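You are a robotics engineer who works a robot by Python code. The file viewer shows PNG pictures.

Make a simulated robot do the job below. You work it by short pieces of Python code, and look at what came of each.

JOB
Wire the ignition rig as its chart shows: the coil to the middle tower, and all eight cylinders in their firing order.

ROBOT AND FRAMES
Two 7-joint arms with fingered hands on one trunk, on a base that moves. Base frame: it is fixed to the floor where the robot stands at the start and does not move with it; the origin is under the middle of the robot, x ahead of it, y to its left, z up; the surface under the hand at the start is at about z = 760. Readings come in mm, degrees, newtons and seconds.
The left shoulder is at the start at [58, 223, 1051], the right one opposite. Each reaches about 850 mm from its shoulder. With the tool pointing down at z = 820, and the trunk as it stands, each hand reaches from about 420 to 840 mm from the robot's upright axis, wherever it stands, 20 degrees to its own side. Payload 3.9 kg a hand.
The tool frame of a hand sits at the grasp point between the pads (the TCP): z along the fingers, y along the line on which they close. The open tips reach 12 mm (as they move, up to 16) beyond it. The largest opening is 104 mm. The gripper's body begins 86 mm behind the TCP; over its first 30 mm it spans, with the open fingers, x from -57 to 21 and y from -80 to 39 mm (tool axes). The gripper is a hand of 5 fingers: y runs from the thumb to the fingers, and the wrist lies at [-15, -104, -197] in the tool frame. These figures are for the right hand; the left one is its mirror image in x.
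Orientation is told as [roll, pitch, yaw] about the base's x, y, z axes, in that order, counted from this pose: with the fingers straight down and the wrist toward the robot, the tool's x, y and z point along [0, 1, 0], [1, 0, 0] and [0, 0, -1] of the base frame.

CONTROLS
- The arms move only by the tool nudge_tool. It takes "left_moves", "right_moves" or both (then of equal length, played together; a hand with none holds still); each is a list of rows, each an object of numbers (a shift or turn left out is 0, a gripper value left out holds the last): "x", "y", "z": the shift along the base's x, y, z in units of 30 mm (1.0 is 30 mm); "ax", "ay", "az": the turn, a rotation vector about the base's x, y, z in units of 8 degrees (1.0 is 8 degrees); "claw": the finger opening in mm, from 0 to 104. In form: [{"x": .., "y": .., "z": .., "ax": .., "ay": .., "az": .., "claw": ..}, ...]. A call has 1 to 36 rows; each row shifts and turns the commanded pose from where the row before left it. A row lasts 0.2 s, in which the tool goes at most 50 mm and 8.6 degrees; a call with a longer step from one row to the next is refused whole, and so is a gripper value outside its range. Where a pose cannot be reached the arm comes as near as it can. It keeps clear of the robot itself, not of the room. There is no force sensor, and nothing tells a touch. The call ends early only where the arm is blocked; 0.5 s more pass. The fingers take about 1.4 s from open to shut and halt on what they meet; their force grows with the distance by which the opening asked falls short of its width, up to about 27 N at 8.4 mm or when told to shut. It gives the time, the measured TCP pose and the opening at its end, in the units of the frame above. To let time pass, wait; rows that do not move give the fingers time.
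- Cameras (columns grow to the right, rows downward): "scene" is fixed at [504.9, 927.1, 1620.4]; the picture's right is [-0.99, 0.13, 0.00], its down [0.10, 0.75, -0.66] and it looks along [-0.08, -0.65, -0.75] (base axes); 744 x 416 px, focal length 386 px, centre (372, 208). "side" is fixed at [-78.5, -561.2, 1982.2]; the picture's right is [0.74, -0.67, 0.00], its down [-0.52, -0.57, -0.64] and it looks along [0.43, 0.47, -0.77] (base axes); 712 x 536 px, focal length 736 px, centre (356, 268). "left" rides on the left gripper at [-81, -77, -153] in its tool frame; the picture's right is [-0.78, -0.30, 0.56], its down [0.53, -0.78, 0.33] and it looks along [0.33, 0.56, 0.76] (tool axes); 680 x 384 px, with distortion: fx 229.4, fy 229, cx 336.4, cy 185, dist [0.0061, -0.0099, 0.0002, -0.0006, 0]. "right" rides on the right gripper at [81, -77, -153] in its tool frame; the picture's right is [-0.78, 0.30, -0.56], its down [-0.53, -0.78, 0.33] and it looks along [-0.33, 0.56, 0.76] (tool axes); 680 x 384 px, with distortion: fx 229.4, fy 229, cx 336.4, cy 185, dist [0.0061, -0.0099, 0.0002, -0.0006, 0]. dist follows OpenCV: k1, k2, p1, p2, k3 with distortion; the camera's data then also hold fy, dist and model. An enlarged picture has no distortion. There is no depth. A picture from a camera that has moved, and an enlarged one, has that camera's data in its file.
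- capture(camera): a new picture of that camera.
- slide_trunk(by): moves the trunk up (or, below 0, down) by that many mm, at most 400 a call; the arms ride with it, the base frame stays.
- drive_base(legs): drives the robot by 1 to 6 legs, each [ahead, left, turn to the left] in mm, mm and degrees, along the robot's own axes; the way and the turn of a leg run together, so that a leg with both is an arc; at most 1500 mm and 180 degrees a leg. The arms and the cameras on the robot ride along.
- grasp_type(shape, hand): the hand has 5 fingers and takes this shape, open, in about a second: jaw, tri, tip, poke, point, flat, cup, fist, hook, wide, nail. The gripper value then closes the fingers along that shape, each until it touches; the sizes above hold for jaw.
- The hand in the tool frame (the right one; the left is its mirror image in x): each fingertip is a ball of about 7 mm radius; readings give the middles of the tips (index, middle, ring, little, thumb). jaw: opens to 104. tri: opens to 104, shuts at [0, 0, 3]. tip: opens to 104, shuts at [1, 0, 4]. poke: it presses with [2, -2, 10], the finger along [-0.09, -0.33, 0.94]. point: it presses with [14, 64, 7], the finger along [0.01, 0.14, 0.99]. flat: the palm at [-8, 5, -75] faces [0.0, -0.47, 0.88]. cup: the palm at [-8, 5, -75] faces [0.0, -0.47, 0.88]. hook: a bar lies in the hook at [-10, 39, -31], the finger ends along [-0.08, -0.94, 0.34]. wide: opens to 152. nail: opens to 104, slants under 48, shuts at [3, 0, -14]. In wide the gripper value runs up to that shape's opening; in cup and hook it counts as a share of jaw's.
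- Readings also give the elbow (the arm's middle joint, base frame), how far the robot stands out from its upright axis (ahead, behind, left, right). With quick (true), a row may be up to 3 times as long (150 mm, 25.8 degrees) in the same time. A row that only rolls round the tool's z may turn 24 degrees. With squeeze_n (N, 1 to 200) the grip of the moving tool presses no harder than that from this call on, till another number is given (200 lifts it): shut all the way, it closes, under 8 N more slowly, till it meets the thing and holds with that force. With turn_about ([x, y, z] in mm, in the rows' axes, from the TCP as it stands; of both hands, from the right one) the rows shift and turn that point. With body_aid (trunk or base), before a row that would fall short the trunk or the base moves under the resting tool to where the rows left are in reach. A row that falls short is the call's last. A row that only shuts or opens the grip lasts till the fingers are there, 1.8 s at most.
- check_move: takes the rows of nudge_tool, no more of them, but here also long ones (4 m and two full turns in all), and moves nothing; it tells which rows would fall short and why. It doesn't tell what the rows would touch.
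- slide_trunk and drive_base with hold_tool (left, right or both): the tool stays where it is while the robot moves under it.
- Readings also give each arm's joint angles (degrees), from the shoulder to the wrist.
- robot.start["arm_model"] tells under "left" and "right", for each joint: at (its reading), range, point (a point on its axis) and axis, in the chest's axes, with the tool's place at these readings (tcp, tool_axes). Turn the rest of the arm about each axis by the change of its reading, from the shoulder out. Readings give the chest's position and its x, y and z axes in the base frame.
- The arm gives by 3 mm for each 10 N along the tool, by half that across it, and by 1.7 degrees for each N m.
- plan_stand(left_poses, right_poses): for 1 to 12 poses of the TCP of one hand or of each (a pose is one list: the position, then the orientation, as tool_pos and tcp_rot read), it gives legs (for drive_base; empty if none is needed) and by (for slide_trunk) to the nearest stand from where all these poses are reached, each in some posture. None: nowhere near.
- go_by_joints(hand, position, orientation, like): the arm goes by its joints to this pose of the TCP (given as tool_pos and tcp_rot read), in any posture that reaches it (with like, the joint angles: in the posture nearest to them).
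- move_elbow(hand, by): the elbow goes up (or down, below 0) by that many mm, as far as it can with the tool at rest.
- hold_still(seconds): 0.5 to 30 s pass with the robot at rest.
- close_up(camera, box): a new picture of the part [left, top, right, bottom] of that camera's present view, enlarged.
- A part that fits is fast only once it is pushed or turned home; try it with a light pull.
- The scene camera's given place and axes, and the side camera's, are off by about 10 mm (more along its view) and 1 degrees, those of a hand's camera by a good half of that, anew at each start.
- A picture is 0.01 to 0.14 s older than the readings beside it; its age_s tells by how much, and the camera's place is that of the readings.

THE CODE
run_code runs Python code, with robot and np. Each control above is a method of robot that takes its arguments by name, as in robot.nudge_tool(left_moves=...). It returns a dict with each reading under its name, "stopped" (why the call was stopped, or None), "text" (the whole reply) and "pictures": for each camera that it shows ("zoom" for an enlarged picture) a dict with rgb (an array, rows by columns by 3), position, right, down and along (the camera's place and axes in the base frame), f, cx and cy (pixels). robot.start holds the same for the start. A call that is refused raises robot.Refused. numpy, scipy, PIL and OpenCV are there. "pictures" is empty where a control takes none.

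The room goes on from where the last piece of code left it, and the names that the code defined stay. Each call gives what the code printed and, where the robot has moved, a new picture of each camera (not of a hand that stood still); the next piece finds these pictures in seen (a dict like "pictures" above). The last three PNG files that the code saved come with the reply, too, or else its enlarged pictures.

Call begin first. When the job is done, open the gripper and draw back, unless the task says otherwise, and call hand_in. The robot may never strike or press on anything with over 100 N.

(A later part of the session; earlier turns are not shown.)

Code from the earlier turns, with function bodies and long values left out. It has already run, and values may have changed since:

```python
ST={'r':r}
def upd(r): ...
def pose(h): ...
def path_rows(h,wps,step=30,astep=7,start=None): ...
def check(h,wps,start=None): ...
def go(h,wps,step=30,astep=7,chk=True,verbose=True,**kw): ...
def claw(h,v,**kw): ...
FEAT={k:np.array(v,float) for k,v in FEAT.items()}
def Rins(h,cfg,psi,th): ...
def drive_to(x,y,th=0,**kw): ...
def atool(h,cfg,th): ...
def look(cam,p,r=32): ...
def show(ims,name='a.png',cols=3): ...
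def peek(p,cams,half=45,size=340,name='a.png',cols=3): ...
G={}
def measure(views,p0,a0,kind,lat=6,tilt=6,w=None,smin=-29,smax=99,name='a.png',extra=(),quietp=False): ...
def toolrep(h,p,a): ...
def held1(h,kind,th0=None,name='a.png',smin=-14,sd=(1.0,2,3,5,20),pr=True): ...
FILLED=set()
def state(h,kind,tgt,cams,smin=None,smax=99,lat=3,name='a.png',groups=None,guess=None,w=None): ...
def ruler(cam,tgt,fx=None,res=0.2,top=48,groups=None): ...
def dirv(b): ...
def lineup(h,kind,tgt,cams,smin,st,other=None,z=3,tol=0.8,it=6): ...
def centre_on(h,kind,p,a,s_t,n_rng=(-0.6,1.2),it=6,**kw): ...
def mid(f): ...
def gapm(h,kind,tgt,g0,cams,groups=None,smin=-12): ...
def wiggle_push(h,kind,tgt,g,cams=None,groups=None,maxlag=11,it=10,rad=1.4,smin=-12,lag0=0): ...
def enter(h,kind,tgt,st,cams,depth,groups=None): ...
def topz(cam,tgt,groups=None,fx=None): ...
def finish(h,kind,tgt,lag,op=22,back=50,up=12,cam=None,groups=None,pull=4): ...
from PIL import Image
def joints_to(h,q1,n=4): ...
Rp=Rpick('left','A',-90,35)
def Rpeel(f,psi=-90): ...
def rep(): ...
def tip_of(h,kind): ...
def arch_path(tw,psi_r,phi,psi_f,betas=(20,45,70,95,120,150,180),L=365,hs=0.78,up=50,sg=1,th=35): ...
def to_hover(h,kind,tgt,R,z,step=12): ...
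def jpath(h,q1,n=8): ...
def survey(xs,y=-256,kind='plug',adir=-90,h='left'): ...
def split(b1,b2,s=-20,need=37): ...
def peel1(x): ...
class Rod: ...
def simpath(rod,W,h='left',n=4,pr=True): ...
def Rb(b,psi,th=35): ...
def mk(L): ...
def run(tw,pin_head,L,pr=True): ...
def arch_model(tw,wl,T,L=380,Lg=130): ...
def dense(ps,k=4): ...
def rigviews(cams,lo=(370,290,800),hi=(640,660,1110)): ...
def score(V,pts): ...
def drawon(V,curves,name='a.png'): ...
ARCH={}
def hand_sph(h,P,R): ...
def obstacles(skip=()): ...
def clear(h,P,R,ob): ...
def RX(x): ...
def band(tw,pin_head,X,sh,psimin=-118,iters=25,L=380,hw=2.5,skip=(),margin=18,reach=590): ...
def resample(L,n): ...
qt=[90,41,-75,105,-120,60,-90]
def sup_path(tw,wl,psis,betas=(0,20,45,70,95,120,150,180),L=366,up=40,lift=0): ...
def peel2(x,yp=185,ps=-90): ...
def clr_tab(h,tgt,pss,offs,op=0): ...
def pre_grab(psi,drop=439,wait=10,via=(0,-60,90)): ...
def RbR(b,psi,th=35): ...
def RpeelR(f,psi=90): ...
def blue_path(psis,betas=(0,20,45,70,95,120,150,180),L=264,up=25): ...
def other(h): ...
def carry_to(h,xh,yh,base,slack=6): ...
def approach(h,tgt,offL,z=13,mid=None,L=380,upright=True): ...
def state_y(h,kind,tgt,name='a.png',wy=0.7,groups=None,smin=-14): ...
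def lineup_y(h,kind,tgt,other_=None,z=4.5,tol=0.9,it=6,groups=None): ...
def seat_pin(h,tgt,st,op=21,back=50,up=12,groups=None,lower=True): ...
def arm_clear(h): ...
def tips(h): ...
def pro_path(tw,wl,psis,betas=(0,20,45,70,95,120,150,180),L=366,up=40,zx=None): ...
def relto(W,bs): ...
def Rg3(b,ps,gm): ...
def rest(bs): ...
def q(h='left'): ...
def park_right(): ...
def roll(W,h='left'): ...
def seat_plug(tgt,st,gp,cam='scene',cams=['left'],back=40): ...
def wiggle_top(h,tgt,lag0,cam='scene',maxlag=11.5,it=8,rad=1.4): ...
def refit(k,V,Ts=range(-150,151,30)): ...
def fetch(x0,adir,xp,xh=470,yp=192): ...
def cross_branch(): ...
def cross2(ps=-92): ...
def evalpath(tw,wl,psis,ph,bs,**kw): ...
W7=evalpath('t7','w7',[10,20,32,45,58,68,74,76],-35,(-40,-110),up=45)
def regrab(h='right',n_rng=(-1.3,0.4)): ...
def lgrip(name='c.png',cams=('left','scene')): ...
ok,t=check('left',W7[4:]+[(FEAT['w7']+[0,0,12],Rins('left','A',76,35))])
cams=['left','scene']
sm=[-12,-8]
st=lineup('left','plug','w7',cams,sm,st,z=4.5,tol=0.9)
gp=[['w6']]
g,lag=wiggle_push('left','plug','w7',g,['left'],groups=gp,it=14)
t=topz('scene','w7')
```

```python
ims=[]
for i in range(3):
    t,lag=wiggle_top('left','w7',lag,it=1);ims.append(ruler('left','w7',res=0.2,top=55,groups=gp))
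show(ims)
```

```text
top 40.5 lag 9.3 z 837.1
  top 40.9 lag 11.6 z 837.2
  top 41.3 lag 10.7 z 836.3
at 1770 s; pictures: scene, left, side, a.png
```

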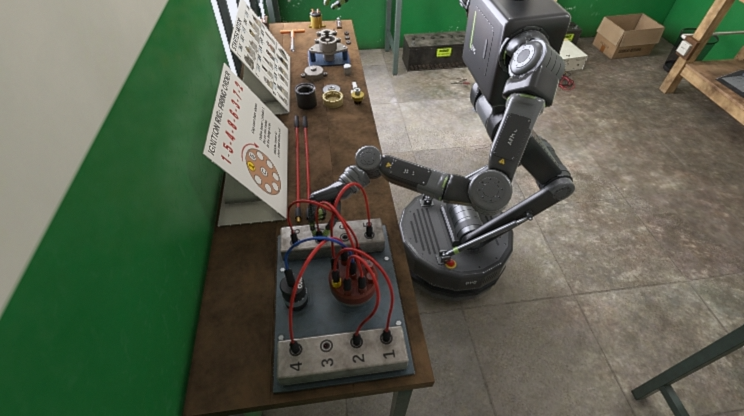

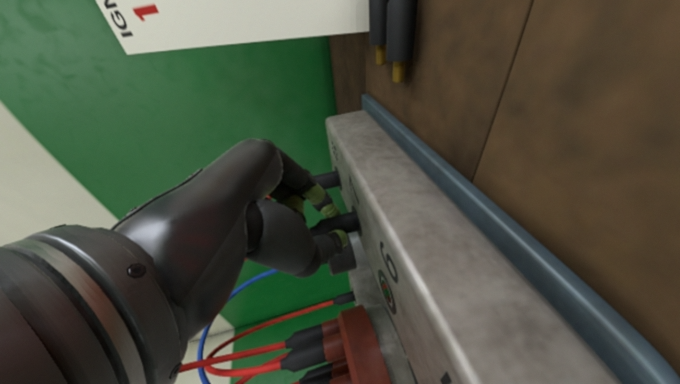

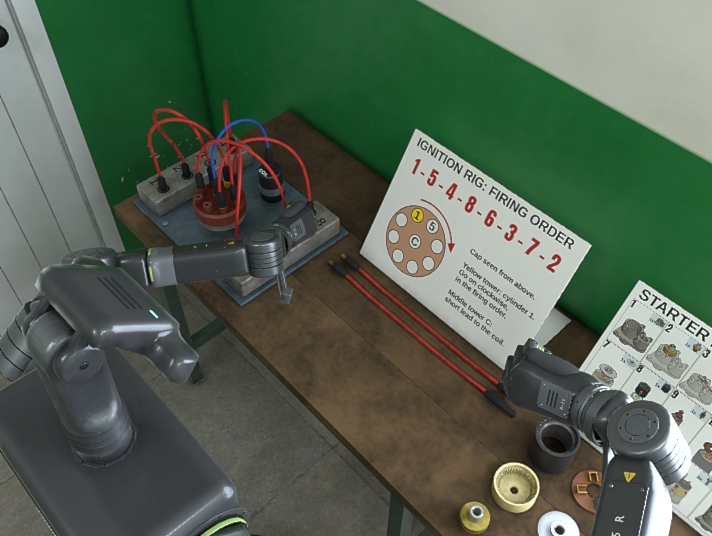

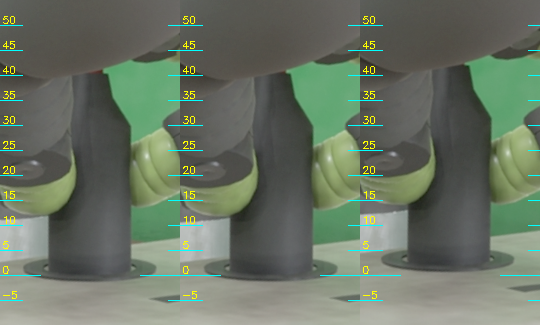

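```python
_=finish('left','plug','w7',lag-0.5,op=24,cam='scene',back=40)
RL=pose('left')[1];go('left',[([520,240,885],RL),([500,160,1000],RL),([490,80,1080],Rins('left','A',30,45))],step=22)
print(topz('scene','w7'),topz('side','w7'),topz('right','w7'))
drive_to(-35,-200)
jpath('left',qt,4);joints_to('left',qt,6)
V=rigviews(['scene','side','right']);refit('7',V);drawon(V[:2],ARCH.values(),'b.png')
```

```text
pressed top 41.3 [542.4 315.7 836. ]
  pulled top 41.1 [543.8 317.7 837.2]
  free top 40.8
left at [ 491.7   80.2 1078.8] [ 45.1  -0.2 -59.9] err [ 1.7  0.2 -1.2] [-0.1 -0.2  0.1] q [60.5, 33.9, -31.0, 120.6, 41.1, -92.6, -25.3] elb [232.1, 300.2, 1015.3]
40.8 None 40.9
base [-34.5, -202.4, -0.3] L [497.3, -24.5, 1079.8] R [459.5, -444.5, 1136.5] out [554.0, 385.0, 473.0, 589.0] t 1782.2
0.0 [ 60.  34. -31. 121.  41. -93. -25.] [ 495.  -25. 1081.] elb [ 236.  193. 1016.] wr [ 331.    1. 1230.] cam [ 313.  -42. 1131.]
0.25 [ 68.  36. -42. 117.   1. -54. -41.] [ 565.  -34. 1280.] elb [ 247.  199. 1048.] wr [ 347.  -22. 1229.] cam [ 425.  -23. 1152.]
0.5 [ 75.  37. -53. 113. -40. -16. -58.] [ 472. -149. 1385.] elb [ 253.  205. 1080.] wr [ 364.  -37. 1225.] cam [ 467.  -14. 1252.]
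0.75 [ 83.  39. -64. 109. -80.  22. -74.] [ 427. -259. 1245.] elb [ 255.  212. 1111.] wr [ 382.  -42. 1218.] cam [ 436.  -80. 1305.]
1.0 [  90.   41.  -75.  105. -120.   60.  -90.] [ 528. -151. 1067.] elb [ 253.  219. 1142.] wr [ 400.  -36. 1210.] cam [ 442. -134. 1235.]
0.17 [564.4, -23.5, 1209.7] [84.9, -6.5, -63.1] [117.7, 49.3, -103.0, 118.3, 14.8, -56.5, 11.1] [205.7, 255.2, 1239.7] 1784.9
0.33 [546.2, -59.3, 1335.4] [128.7, 1.2, -66.5] [115.8, 46.7, -102.4, 115.7, -24.0, -54.5, 1.2] [217.5, 248.3, 1234.7] 1787.3
0.5 [473.6, -148.1, 1381.8] [174.8, 15.7, -58.2] [115.8, 43.9, -104.4, 113.1, -59.1, -43.8, -13.4] [225.9, 235.2, 1240.8] 1788.8
0.67 [424.9, -241.6, 1312.3] [-133.3, 23.6, -35.7] [121.0, 40.7, -111.2, 110.2, -90.7, -25.7, -23.7] [229.2, 219.0, 1264.0] 1790.0
0.83 [450.4, -252.8, 1170.1] [-81.8, 16.7, -9.7] [102.9, 42.3, -90.8, 107.9, -83.1, 19.6, -79.5] [247.6, 225.2, 1193.9] 1791.8
1.0 [527.9, -149.2, 1065.7] [-37.5, -1.8, 8.9] [90.3, 41.1, -75.0, 105.5, -120.0, 60.7, -89.6] [254.8, 223.4, 1143.2] 1793.4
7 (np.float32(3.1680152), 0) 2.3292739310074198 [ 1. -2.  5.  3. -4. -2.]
at 1793 s; pictures: scene, right, left, side, a.png, b.png
```

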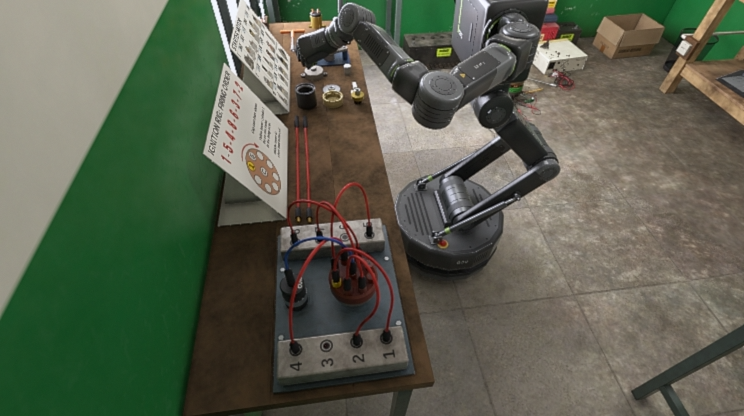

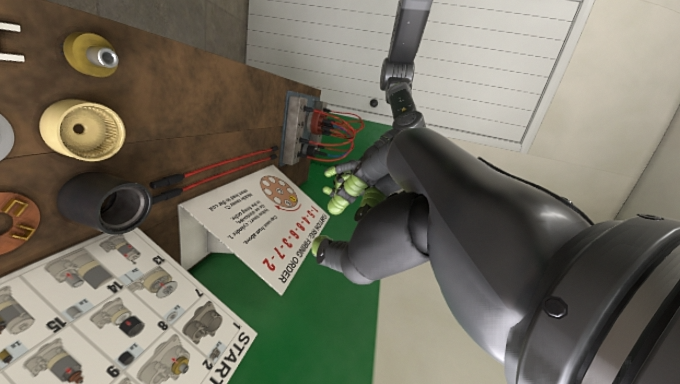

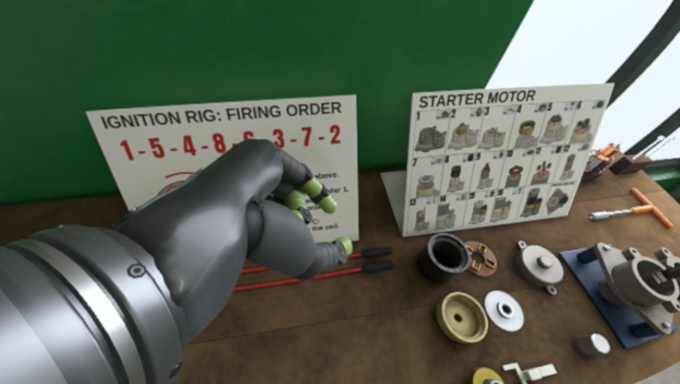

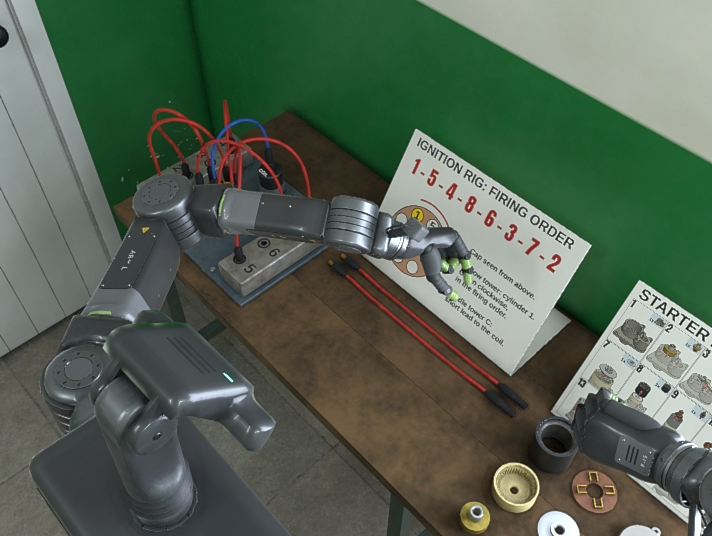

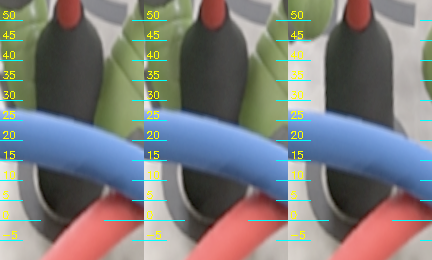

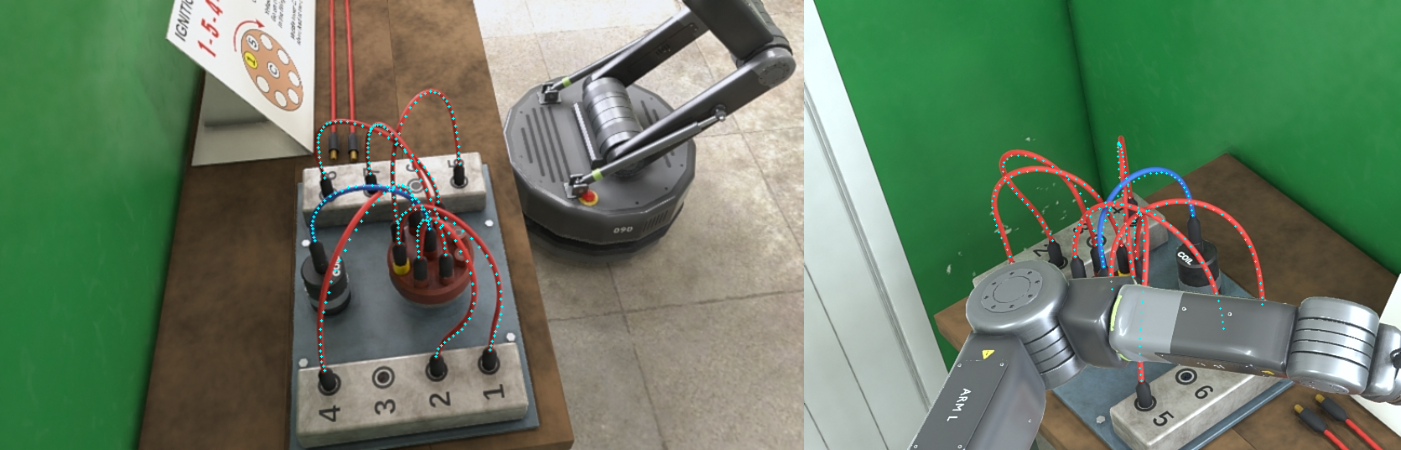

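```python
import inspect
rep()
```

```text
t 1793.4 base [-34.5, -202.3, -0.3] chest [-45.0, -202.4, 1151.8] [-268.0, 124.0]
  left [527.9, -149.2, 1065.7] [-37.5, -1.8, 8.9] op 25.3 q [90.3, 41.1, -75.0, 105.5, -120.0, 60.7, -89.6] elb [254.8, 223.4, 1143.2]
  right [459.4, -444.6, 1136.7] [-55.1, -0.1, 125.3] op 22.8 q [133.9, 66.9, -122.9, 94.5, -19.0, 60.8, 44.8] elb [109.7, -722.4, 1233.7]
at 1793 s; pictures: none, as the robot has not moved
```

```python
go('left',[([573-10,-234,900],Rp),([573-10,-234,835],Rp)]);claw('left',21.5)
B=survey([573,605])
rep()
```

```text
left at [ 566.3 -235.4  834.9] [-35.2  -0.2  -0.4] err [ 3.3 -1.4 -0.1] [-0.2 -0.2 -0.4] q [70.6, 23.3, -84.6, 79.5, -133.5, 37.0, -98.7] elb [279.1, 134.4, 1034.4]
[ 576.  -255.9  768.6] [   0.2 -100.     0.4] n=[(69, 101)] rms=0.11 x=[-2.9  0.  -0.1 -0.1  0.2]
[ 606.  -262.6  768.6] [  -0.1 -100.     0.3] n=[(88, 101)] rms=0.09 x=[-1.1 -0.   6.6  0.1  0.2]
t 1797.4 base [-34.5, -202.3, -0.3] chest [-44.6, -202.9, 1151.8] [-268.0, 124.0]
  left [566.4, -235.3, 834.9] [-35.2, -0.2, -0.4] op 21.0 q [70.6, 23.3, -84.6, 79.5, -133.5, 37.0, -98.7] elb [279.1, 134.4, 1034.4]
  right [459.6, -444.7, 1136.5] [-55.1, -0.1, 125.3] op 22.8 q [134.0, 66.8, -122.9, 94.6, -19.0, 60.7, 44.9] elb [109.7, -722.4, 1233.7]
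at 1797 s; pictures: scene, left, side, a.png
```

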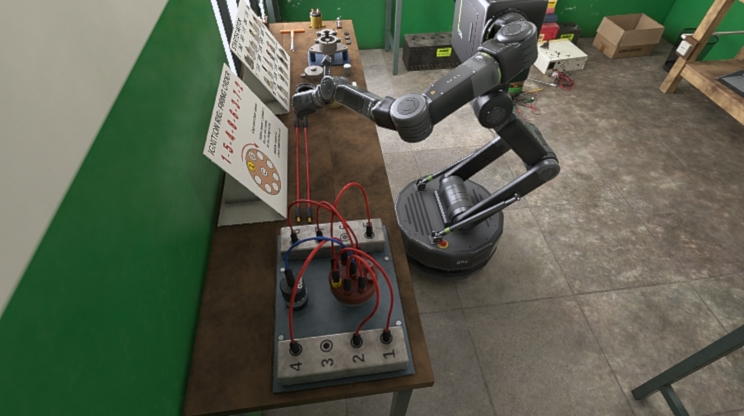

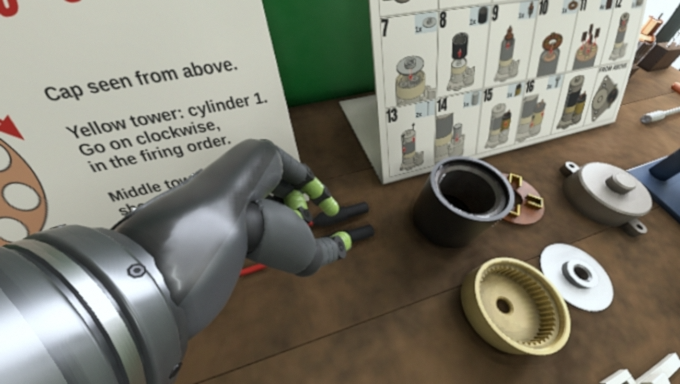

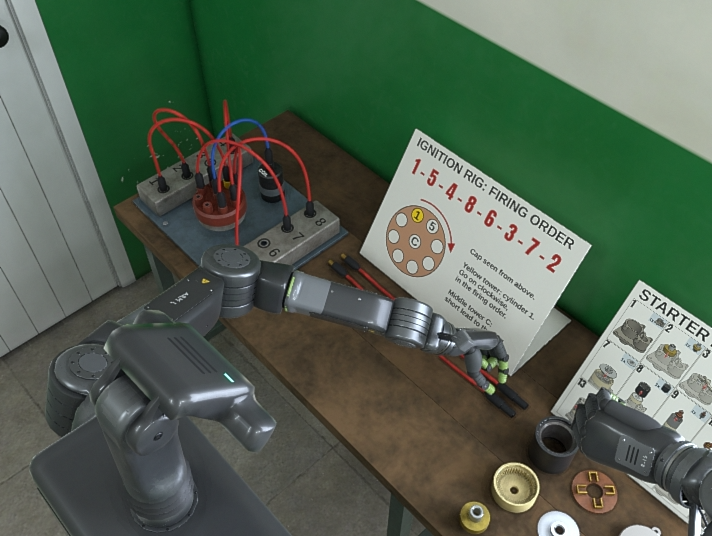

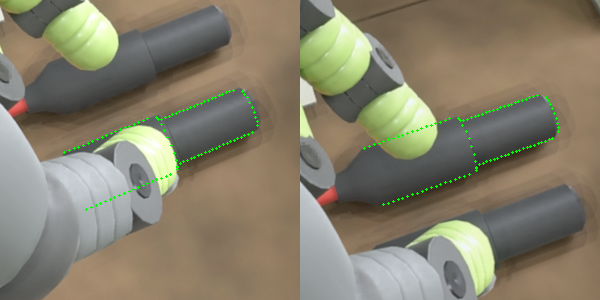

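```python
p1=split(B[0],B[1])
B=survey([p1[0],606],y=-259)
rep()
```

```text
at [-2.6  1.7  3.2]
[ 564.5 -256.1  768.6] [ -5.9 -99.8   0.5] n=[(88, 101)] rms=0.07 x=[ 3.6  0.  -2.8  3.4  0.3]
[ 605.4 -261.8  768.5] [  -0.  -100.     0.1] n=[(89, 101)] rms=0.09 x=[ 0.6 -0.   2.8  0.   0.1]
t 1802.8 base [-34.6, -202.3, -0.3] chest [-44.6, -204.7, 1151.4] [-268.0, 124.0]
  left [564.1, -230.7, 800.2] [-34.8, 0.1, 0.1] op 22.0 q [67.4, 22.3, -84.9, 76.5, -136.6, 34.5, -98.3] elb [272.7, 126.9, 1017.8]
  right [459.6, -444.9, 1136.6] [-55.1, -0.1, 125.3] op 22.8 q [134.0, 66.8, -122.9, 94.5, -19.0, 60.7, 44.9] elb [109.7, -722.4, 1233.7]
at 1803 s; pictures: scene, left, side, b.png, a.png
```

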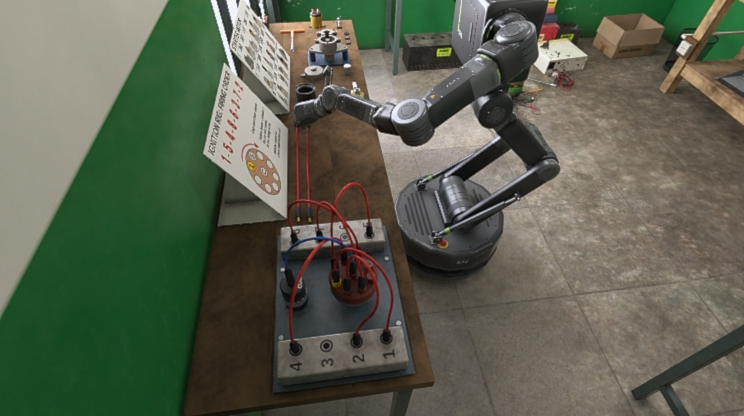

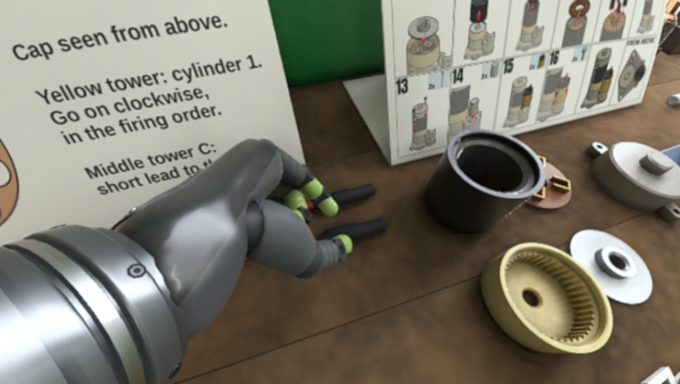

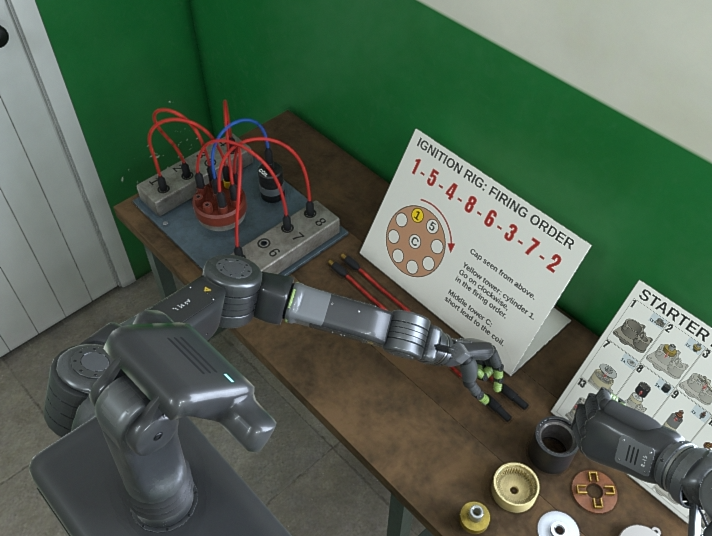

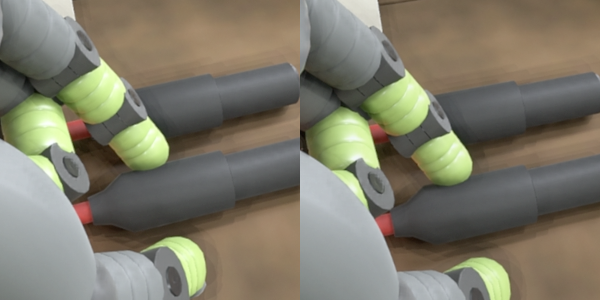

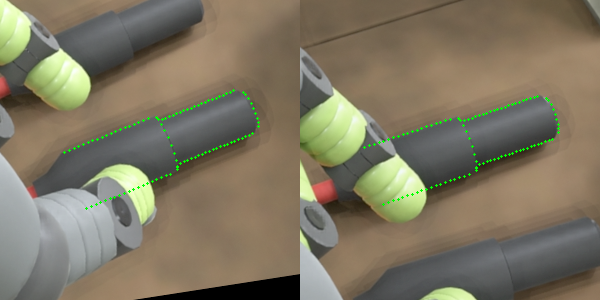

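```python
fetch(564.5,-93.4,572)
rep()
```

```text
boot [ 563.4 -255.8  768.5] [ -5.9 -99.8   0.1] n=[(82, 101)] rms=0.09 x=[ 1.2  0.  -1.2 -0.   0.1]
 z err 0.9
closed 13.5
  t 1811.3 op 14.4 n=[(75, 81)] rms=0.09 left in tool: shoulder [-18.7  -0.8  15.4] th 33.6 ay -2.5 grip s -22.2 axis pt [-0.3  0.2  3.1]
tips 28.214535261102565
left at [ 530.4  -50.8 1031.3] [-124.6    0.    -0.1] err [-1.6 -0.8  1.3] [ 0.4 -0.  -0.1] q [74.6, 47.5, -106.9, 81.9, -108.5, -59.4, -59.2] elb [214.7, 248.4, 1067.5]
base [-34.5, 28.4, 0.3] L [530.3, -50.6, 1031.0] R [458.9, -209.3, 1136.9] out [609.0, 384.0, 383.0, 590.0] t 1822.1
every row is in reac
left at [ 558.4  143.  1181.8] [-124.8    0.1   -1.8] err [1.4 1.  1.8] [0.2 0.1 0.2] q [89.0, 47.3, -101.1, 88.7, -102.3, -42.0, -56.8] elb [228.2, 482.5, 1131.0]
left at [ 559.7  191.2 1258.1] [-125.4    0.1   -2.2] err [-0.3 -0.8 -1.9] [-0.4  0.1 -0.2] q [98.3, 53.0, -101.2, 88.5, -108.6, -37.3, -42.3] elb [203.9, 502.9, 1169.6]
left at [ 470.4  168.6 1343.5] [-124.9   -0.4   -2.1] err [ 0.4  1.6 -1.5] [ 0.1 -0.4 -0.1] q [104.7, 62.6, -92.4, 110.4, -86.7, -22.0, -62.6] elb [153.3, 536.5, 1186.6]
  t 1834.6 op 13.6 n=[(76, 81)] rms=0.12 left in tool: shoulder [-17.2  -0.8  20.3] th 34.4 ay 0.5 grip s -23.7 axis pt [ 2.4 -1.   7. ]
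t 1834.6 base [-34.5, 28.3, 0.3] chest [-47.3, 30.6, 1154.7] [-269.0, 123.0]
  left [470.4, 168.6, 1343.5] [-124.9, -0.4, -2.1] op 13.6 q [104.7, 62.6, -92.4, 110.4, -86.7, -22.0, -62.6] elb [153.3, 536.5, 1186.6]
  right [458.8, -208.9, 1136.9] [-55.2, -0.2, 125.4] op 22.8 q [133.4, 66.8, -123.1, 94.4, -18.9, 60.5, 44.3] elb [111.4, -486.5, 1240.0]
at 1835 s; pictures: scene, right, left, side, a.png, b.png
```

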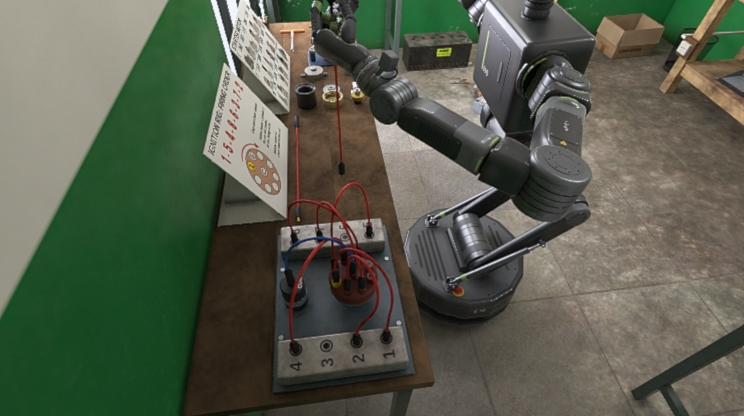

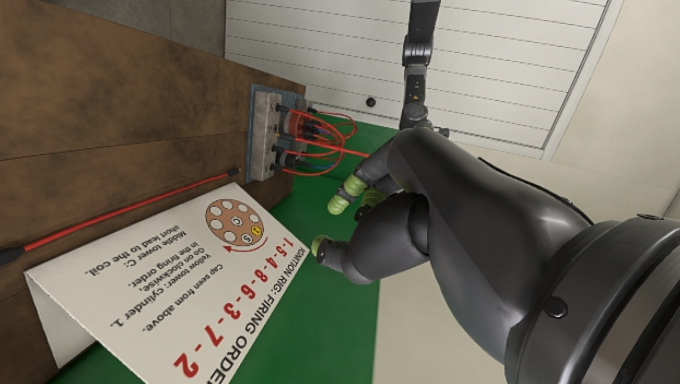

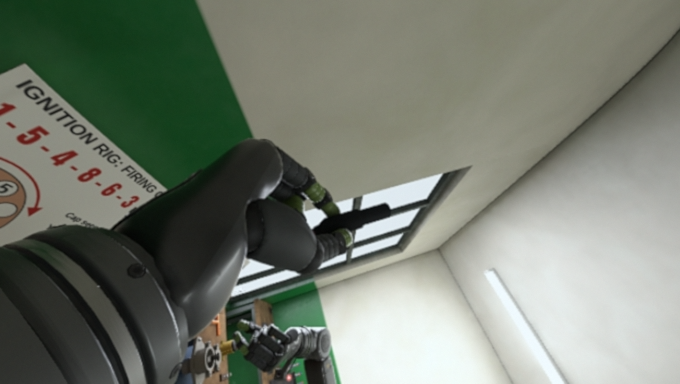

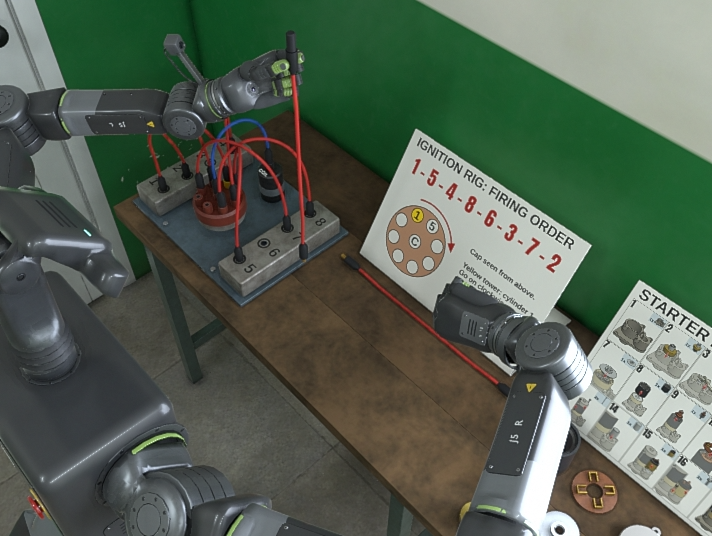

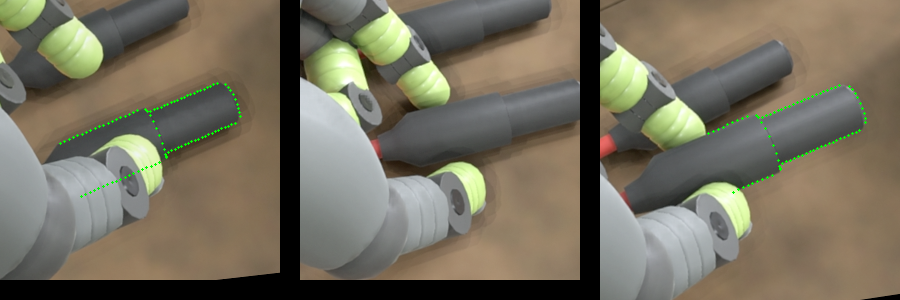

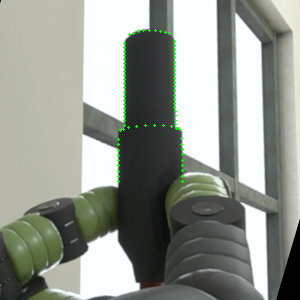

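```python
print(tips('left'),ST['r']['left_fingertips'])
ob=obstacles()
print(FILLED, FEAT['t3'],FEAT['t6'])
print('t3 right');clr_tab('right','t3',[-30,-20,-10,0,10,20,30],[np.array([0,0,z]) for z in(52,35,22)]+[np.array([-30,0,58])])
print('w3 left');clr_tab('left','w3',[-100,-90,-80,-70,-60,-50,-40],[np.array([0,0,z]) for z in(90,66,45,22)])
for k in ARCH: print(k,ARCH[k][np.argmax(ARCH[k][:,2])].round())
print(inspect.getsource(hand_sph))
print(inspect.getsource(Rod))
```

```text
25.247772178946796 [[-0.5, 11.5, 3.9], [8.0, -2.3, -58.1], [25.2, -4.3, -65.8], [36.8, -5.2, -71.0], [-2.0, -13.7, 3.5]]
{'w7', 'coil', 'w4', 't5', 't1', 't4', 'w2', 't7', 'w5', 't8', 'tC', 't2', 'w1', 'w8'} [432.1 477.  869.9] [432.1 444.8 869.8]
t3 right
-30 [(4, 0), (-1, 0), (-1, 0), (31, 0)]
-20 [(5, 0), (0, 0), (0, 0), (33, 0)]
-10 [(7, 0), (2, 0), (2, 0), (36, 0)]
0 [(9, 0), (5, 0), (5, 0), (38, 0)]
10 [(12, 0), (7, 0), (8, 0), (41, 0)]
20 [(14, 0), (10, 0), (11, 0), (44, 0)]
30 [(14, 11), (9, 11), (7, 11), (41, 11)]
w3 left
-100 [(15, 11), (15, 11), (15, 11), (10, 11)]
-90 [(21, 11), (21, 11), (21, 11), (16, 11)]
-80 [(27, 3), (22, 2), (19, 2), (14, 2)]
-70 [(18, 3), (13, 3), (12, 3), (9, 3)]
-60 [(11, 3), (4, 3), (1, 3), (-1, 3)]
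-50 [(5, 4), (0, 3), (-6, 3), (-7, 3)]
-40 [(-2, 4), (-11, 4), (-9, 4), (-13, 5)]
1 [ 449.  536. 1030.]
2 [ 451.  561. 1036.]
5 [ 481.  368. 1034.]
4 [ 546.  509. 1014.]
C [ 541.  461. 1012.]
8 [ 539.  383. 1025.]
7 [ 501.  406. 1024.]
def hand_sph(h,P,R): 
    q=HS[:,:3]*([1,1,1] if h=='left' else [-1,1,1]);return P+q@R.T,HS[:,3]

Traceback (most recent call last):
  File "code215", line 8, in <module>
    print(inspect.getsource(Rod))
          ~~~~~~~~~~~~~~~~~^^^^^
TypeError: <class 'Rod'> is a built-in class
at 1835 s; pictures: none, as the robot has not moved
```

```python
for i in range(3):
    upd(robot.hold_still(seconds=2));print(ST['r']['time'],tips('left'),ST['r']['left_opening'],ST['r']['left_fingertips'][0],ST['r']['left_fingertips'][4])
Gl=G['left'];print(Gl)
P,R=pose('left');p0=P+R@Gl[0];a0=R@Gl[1]
vs=[look(c,p0,45) for c in ['left','side']]
p,a,fits=measure(vs,p0,a0,'plug',lat=6,name='b.png',smin=[-14,-14]);toolrep('left',p,a)
peek(P,['left','side','scene'],half=40)
```

```text
1837.5 25.247772178946796 13.6 [-0.5, 11.5, 3.9] [-2.0, -13.7, 3.5]
1839.5 25.247772178946796 14.4 [-0.5, 11.5, 3.9] [-2.0, -13.7, 3.5]
1841.5 25.247772178946796 12.7 [-0.5, 11.5, 3.9] [-2.0, -13.7, 3.5]
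(array([-18.7,  -0.8,  15.4]), array([-0.8, -0. ,  0.6]))
boot [ 469.   162.5 1368.9] axis% [  1.5  -1.1 100. ] miss [(0.0, 0.1), (0.0, -0.1)] ang [-0.0, -0.0] ['n=[(76, 81)] rms=0.13', 'n=[(81, 83)] rms=0.11']
left in tool: shoulder [-17.3  -0.8  19.8] th 35.5 ay 1.3 grip s -23.5 axis pt [ 1.9 -1.3  6.2]
scene not in view
at 1842 s; pictures: scene, side, b.png, a.png
```

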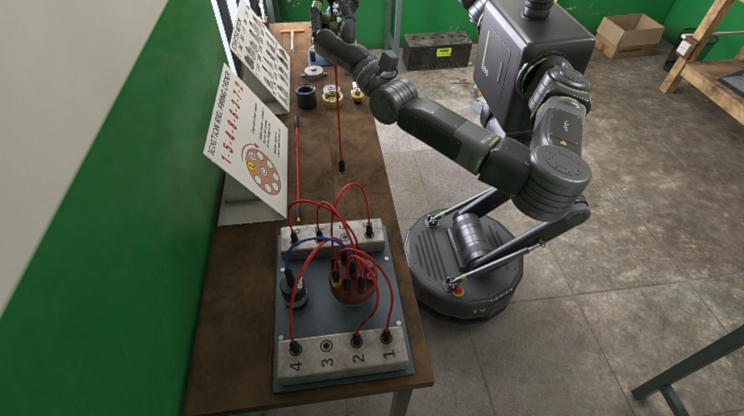

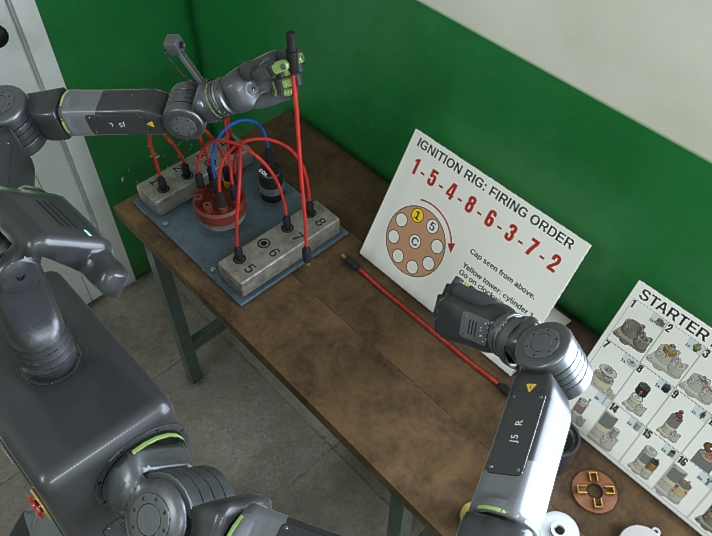

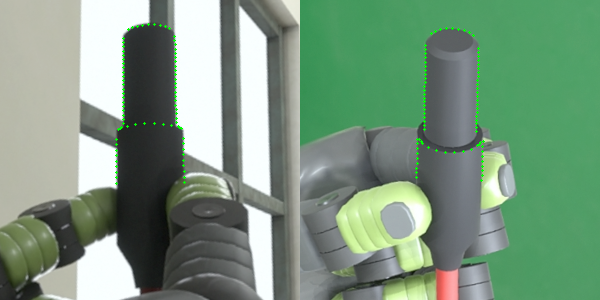

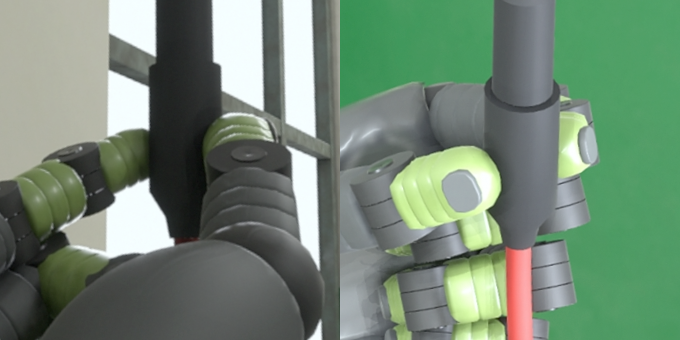

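```python
def evalsup(tw,wl,psis,ph,bs,**kw):
    W=sup_path(tw,wl,psis,**kw);We=W+[(FEAT[wl]+[0,0,66],Rins('left','A',psis[-1],35)),(FEAT[wl]+[0,0,20],Rins('left','A',psis[-1],35))]
    rod=Rod(FEAT[tw]+[0,0,41],ph);o=simpath(rod,[(W[0][0],Rb(0,ph))]+We,pr=False)
    tipc=[round((np.linalg.norm(P+42*R@atool('left','A',35)-ob[0],axis=1)-ob[1]-8).min()) for P,R in We]
    print(psis,'ph',ph,[round(float(v[0]),1) for v in o],'T',round(o[-1][2]),'\n   clear',[(round(clear('left',P,R,ob).min()),int(clear('left',P,R,ob).argmin())) for P,R in We],'tip',tipc)
    print('   rod-arch dist',[round(float((np.linalg.norm(dense(v[3],2)[8:-8,None]-ob[0][None],axis=2)-ob[1]-3.5).min())) for v in o])
    seq=relto([(W[0][0],Rb(0,ph))],(-60,380))+relto(We,bs);print('  ',check('left',seq)[1][:200].split('\n')[0]);return W,o
for psis in ([-100,-92,-80,-70,-70,-72,-74,-74],[-100,-92,-85,-80,-78,-76,-76,-76]):
    for ph in(-80,-92):
        W,o=evalsup('t3','w3',psis,ph,(-15,415),up=40)
print(np.array([w[0] for w in W]).round())
print(o[-1][3].round())
```

```text
[-100, -92, -80, -70, -70, -72, -74, -74] ph -80 [-0.6, 1.0, 0.9, 0.4, 0.3, 0.1, -0.2, -0.6, -0.3, 0.2] T 66 
   clear [(129, 17), (141, 7), (120, 7), (99, 7), (81, 7), (66, 7), (43, 0), (29, 3), (17, 3), (11, 2)] tip [300, 283, 252, 211, 150, 87, 29, 52, 47, 53]
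   rod-arch dist [55, 51, 52, 53, 53, 52, 41, 28, 8, -3]
   left hand would fall short: row 11 (row 11: joint 4, 6 at its end (1 is at the shoulder); short by 13.0 mm and 0.0 degrees; the last pose is in reach with the trunk moved by -100.0 mm; with body_aid t
[-100, -92, -80, -70, -70, -72, -74, -74] ph -92 [-0.2, 1.0, 0.9, 0.4, 0.2, 0.1, -0.3, -0.7, -0.5, -0.3] T 78 
   clear [(129, 17), (141, 7), (120, 7), (99, 7), (81, 7), (66, 7), (43, 0), (29, 3), (17, 3), (11, 2)] tip [300, 283, 252, 211, 150, 87, 29, 52, 47, 53]
   rod-arch dist [55, 51, 52, 53, 54, 52, 41, 28, 8, -4]
   left hand would fall short: row 11 (row 11: joint 4, 6 at its end (1 is at the shoulder); short by 12.0 mm and 0.0 degrees; the last pose is in reach with the trunk moved by -100.0 mm; with body_aid t
[-100, -92, -85, -80, -78, -76, -76, -76] ph -80 [-0.6, 1.0, 0.9, 0.4, 0.1, -0.1, -0.2, -0.6, -0.3, 0.3] T 68 
   clear [(129, 17), (141, 7), (121, 7), (104, 7), (87, 7), (70, 7), (43, 0), (31, 1), (19, 3), (12, 2)] tip [300, 283, 252, 209, 146, 85, 28, 52, 47, 53]
   rod-arch dist [55, 51, 52, 54, 54, 52, 41, 28, 8, -3]
   left hand would fall short: row 11 (row 11: joint 6 at its end (1 is at the shoulder); short by 30.0 mm and 0.0 degrees; the last pose is in reach with the trunk moved by -100.0 mm; with body_aid the 
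[-100, -92, -85, -80, -78, -76, -76, -76] ph -92 [-0.2, 1.0, 0.9, 0.4, 0.1, -0.1, -0.3, -0.7, -0.5, -0.2] T 80 
   clear [(129, 17), (141, 7), (121, 7), (104, 7), (87, 7), (70, 7), (43, 0), (31, 1), (19, 3), (12, 2)] tip [300, 283, 252, 209, 146, 85, 28, 52, 47, 53]
   rod-arch dist [55, 51, 52, 54, 54, 52, 40, 28, 8, -4]
   left hand would fall short: row 11 (row 11: joint 6 at its end (1 is at the shoulder); short by 31.0 mm and 0.0 degrees; the last pose is in reach with the trunk moved by -100.0 mm; with body_aid the 
[[ 432.  477. 1295.]
 [ 469.  511. 1287.]
 [ 510.  551. 1256.]
 [ 543.  585. 1205.]
 [ 565.  609. 1140.]
 [ 573.  621. 1071.]
 [ 566.  618.  993.]
 [ 543.  601.  932.]]
[[ 432.  477.  911.]
 [ 433.  478.  935.]
 [ 436.  480.  958.]
 [ 442.  486.  980.]
 [ 452.  495. 1000.]
 [ 465.  507. 1016.]
 [ 481.  522. 1025.]
 [ 498.  538. 1027.]
 [ 514.  554. 1021.]
 [ 528.  569. 1009.]
 [ 539.  581.  992.]
 [ 545.  590.  971.]
 [ 548.  596.  948.]
 [ 548.  599.  924.]
 [ 547.  601.  901.]
 [ 544.  601.  877.]
 [ 543.  601.  853.]]
at 1842 s; pictures: scene, side
```

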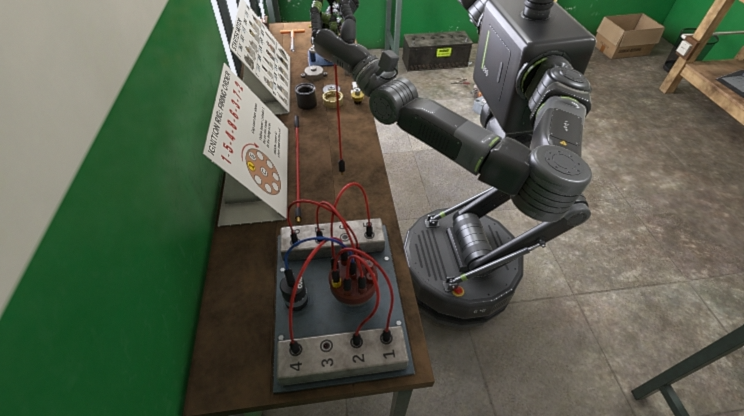

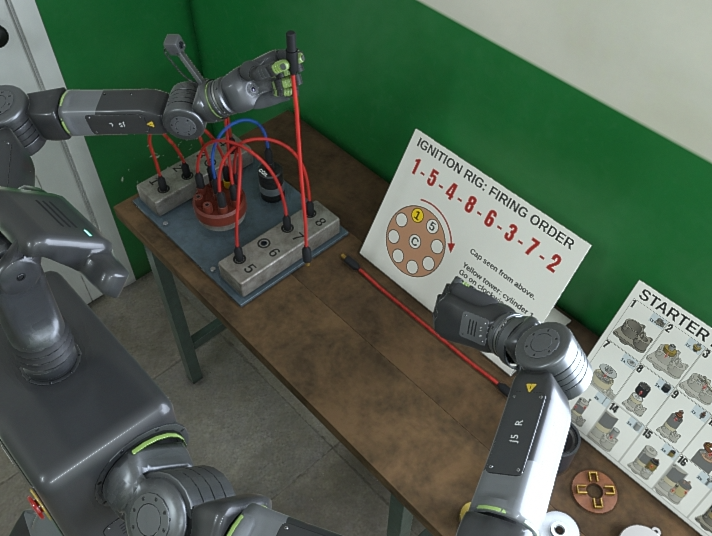

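```python
def scan3(psis,bs,dz=0,up=40):
    W=sup_path('t3','w3',psis,up=up);We=W+[(FEAT['w3']+[0,0,66],Rins('left','A',psis[-1],35)),(FEAT['w3']+[0,0,16],Rins('left','A',psis[-1],35))]
    We=[(P+([0,0,dz] if i>=6 else [0,0,0]),R) for i,(P,R) in enumerate(We)]
    seq=relto([(W[0][0],Rb(0,-80))],(-60,380))+relto(We,bs)
    n=len(path_rows('left',seq,step=200,astep=60)[0])
    print(psis[-1],bs,dz,n,check('left',seq)[1][:150].split('\n')[0])
for pf in(-74,-68):
    for bs in[(-15,415),(-15,350),(-70,415)]:
        for dz in(0,60,120):
            scan3([-100,-92,-80,-70,-70,pf,pf,pf],bs,dz)
```

```text
-74 (-15, 415) 0 11 left hand would fall short: row 11 (row 11: joint 6 at its end (1 is at the shoulder); short by 17.0 mm and 0.0 degrees; the last pose is in reach wit
-74 (-15, 415) 60 11 every row is in reach
-74 (-15, 415) 120 11 every row is in reach
-74 (-15, 350) 0 11 left hand would fall short: row 9, 10, 11 (row 9: joint 6 at its end (1 is at the shoulder); short by 5.0 mm and 2.0 degrees; the last pose is in reac
-74 (-15, 350) 60 11 left hand would fall short: row 9, 11 (row 9: joint 6 at its end (1 is at the shoulder); short by 4.0 mm and 2.0 degrees; the last pose is in reach wi
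-74 (-15, 350) 120 11 left hand would fall short: row 9 (row 9: joint 6 at its end (1 is at the shoulder); short by 4.0 mm and 2.0 degrees; another posture of the arm reach
-74 (-70, 415) 0 11 left hand would fall short: row 9, 10, 11 (row 9: the arm is stretched; short by 41.0 mm and 18.0 degrees; the last pose is in reach with the trunk mo
-74 (-70, 415) 60 11 left hand would fall short: row 9, 10, 11 (row 9: joint 6 at its end (1 is at the shoulder); short by 41.0 mm and 18.0 degrees; the last pose is in re
-74 (-70, 415) 120 11 left hand would fall short: row 9, 10, 11 (row 9: joint 6 at its end (1 is at the shoulder); short by 50.0 mm and 23.0 degrees; the last pose is in re
-68 (-15, 415) 0 11 every row is in reach
-68 (-15, 415) 60 11 every row is in reach
-68 (-15, 415) 120 11 every row is in reach
-68 (-15, 350) 0 11 left hand would fall short: row 11 (row 11: joint 6 at its end (1 is at the shoulder); short by 22.0 mm and 0.0 degrees; the last pose is in reach wit
-68 (-15, 350) 60 11 every row is in reach
-68 (-15, 350) 120 11 every row is in reach
-68 (-70, 415) 0 11 left hand would fall short: row 9, 10, 11 (row 9: the arm is stretched; short by 22.0 mm and 10.0 degrees; the last pose is in reach with the trunk mo
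-68 (-70, 415) 60 11 left hand would fall short: row 9, 10, 11 (row 9: joint 6, 7 at its end (1 is at the shoulder); short by 16.0 mm and 8.0 degrees; the last pose is in 
-68 (-70, 415) 120 11 left hand would fall short: row 9, 10, 11 (row 9: joint 6, 7 at its end (1 is at the shoulder); short by 23.0 mm and 11.0 degrees; the last pose is in
at 1842 s; pictures: scene, side
```

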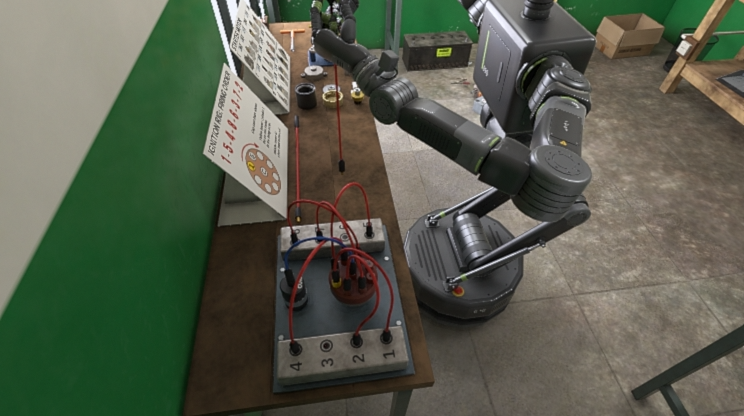

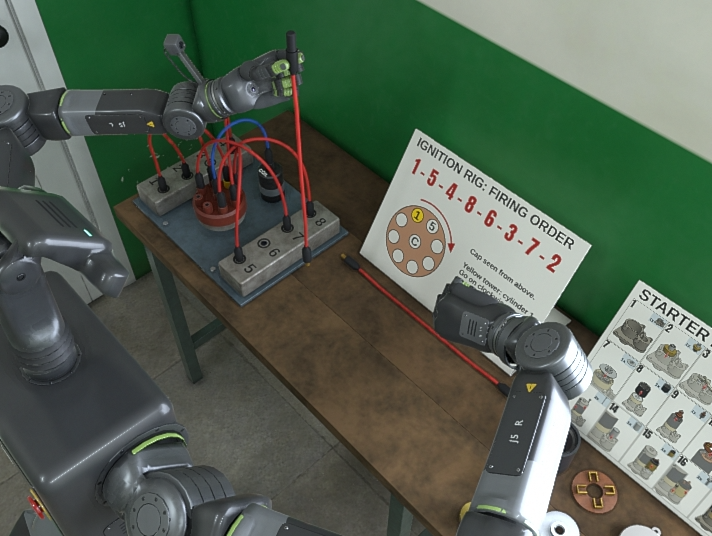

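```python
go('left',[([470,168,1345],Rb(0,-80))],astep=4)
pg,Rg=pre_grab(12,drop=440)
rep();print(tips('left'))
peek(pg,['scene','side','right'],half=50)
```

```text
left at [ 469.5  166.3 1345.1] [-125.     0.    10.2] err [-0.5 -1.7  0.1] [-0.  -0.   0.2] q [111.9, 62.7, -99.4, 118.3, -46.1, -30.2, -104.7] elb [152.6, 533.2, 1203.1]
right at [405.2 152.8 930.1] [-54.9   0.3 102. ] err [-0.7  0.   1. ] [-0.3  0.  -0. ] q [109.8, 8.5, -125.9, 116.2, 2.4, -40.8, 48.3] elb [309.2, -224.5, 1235.8]
t 1858.8 base [-34.5, 28.3, 0.3] chest [-48.1, 31.9, 1155.5] [-269.0, 123.0]
  left [470.4, 168.3, 1346.9] [-125.1, 0.0, 10.2] op 12.8 q [112.1, 62.5, -99.8, 118.3, -46.3, -30.4, -104.4] elb [150.4, 536.4, 1205.4]
  right [405.1, 152.9, 930.0] [-54.9, 0.3, 102.0] op 31.2 q [109.8, 8.4, -125.9, 116.2, 2.4, -40.8, 48.3] elb [309.2, -224.5, 1235.8]
27.12249988478201
at 1859 s; pictures: scene, right, left, side, a.png
```

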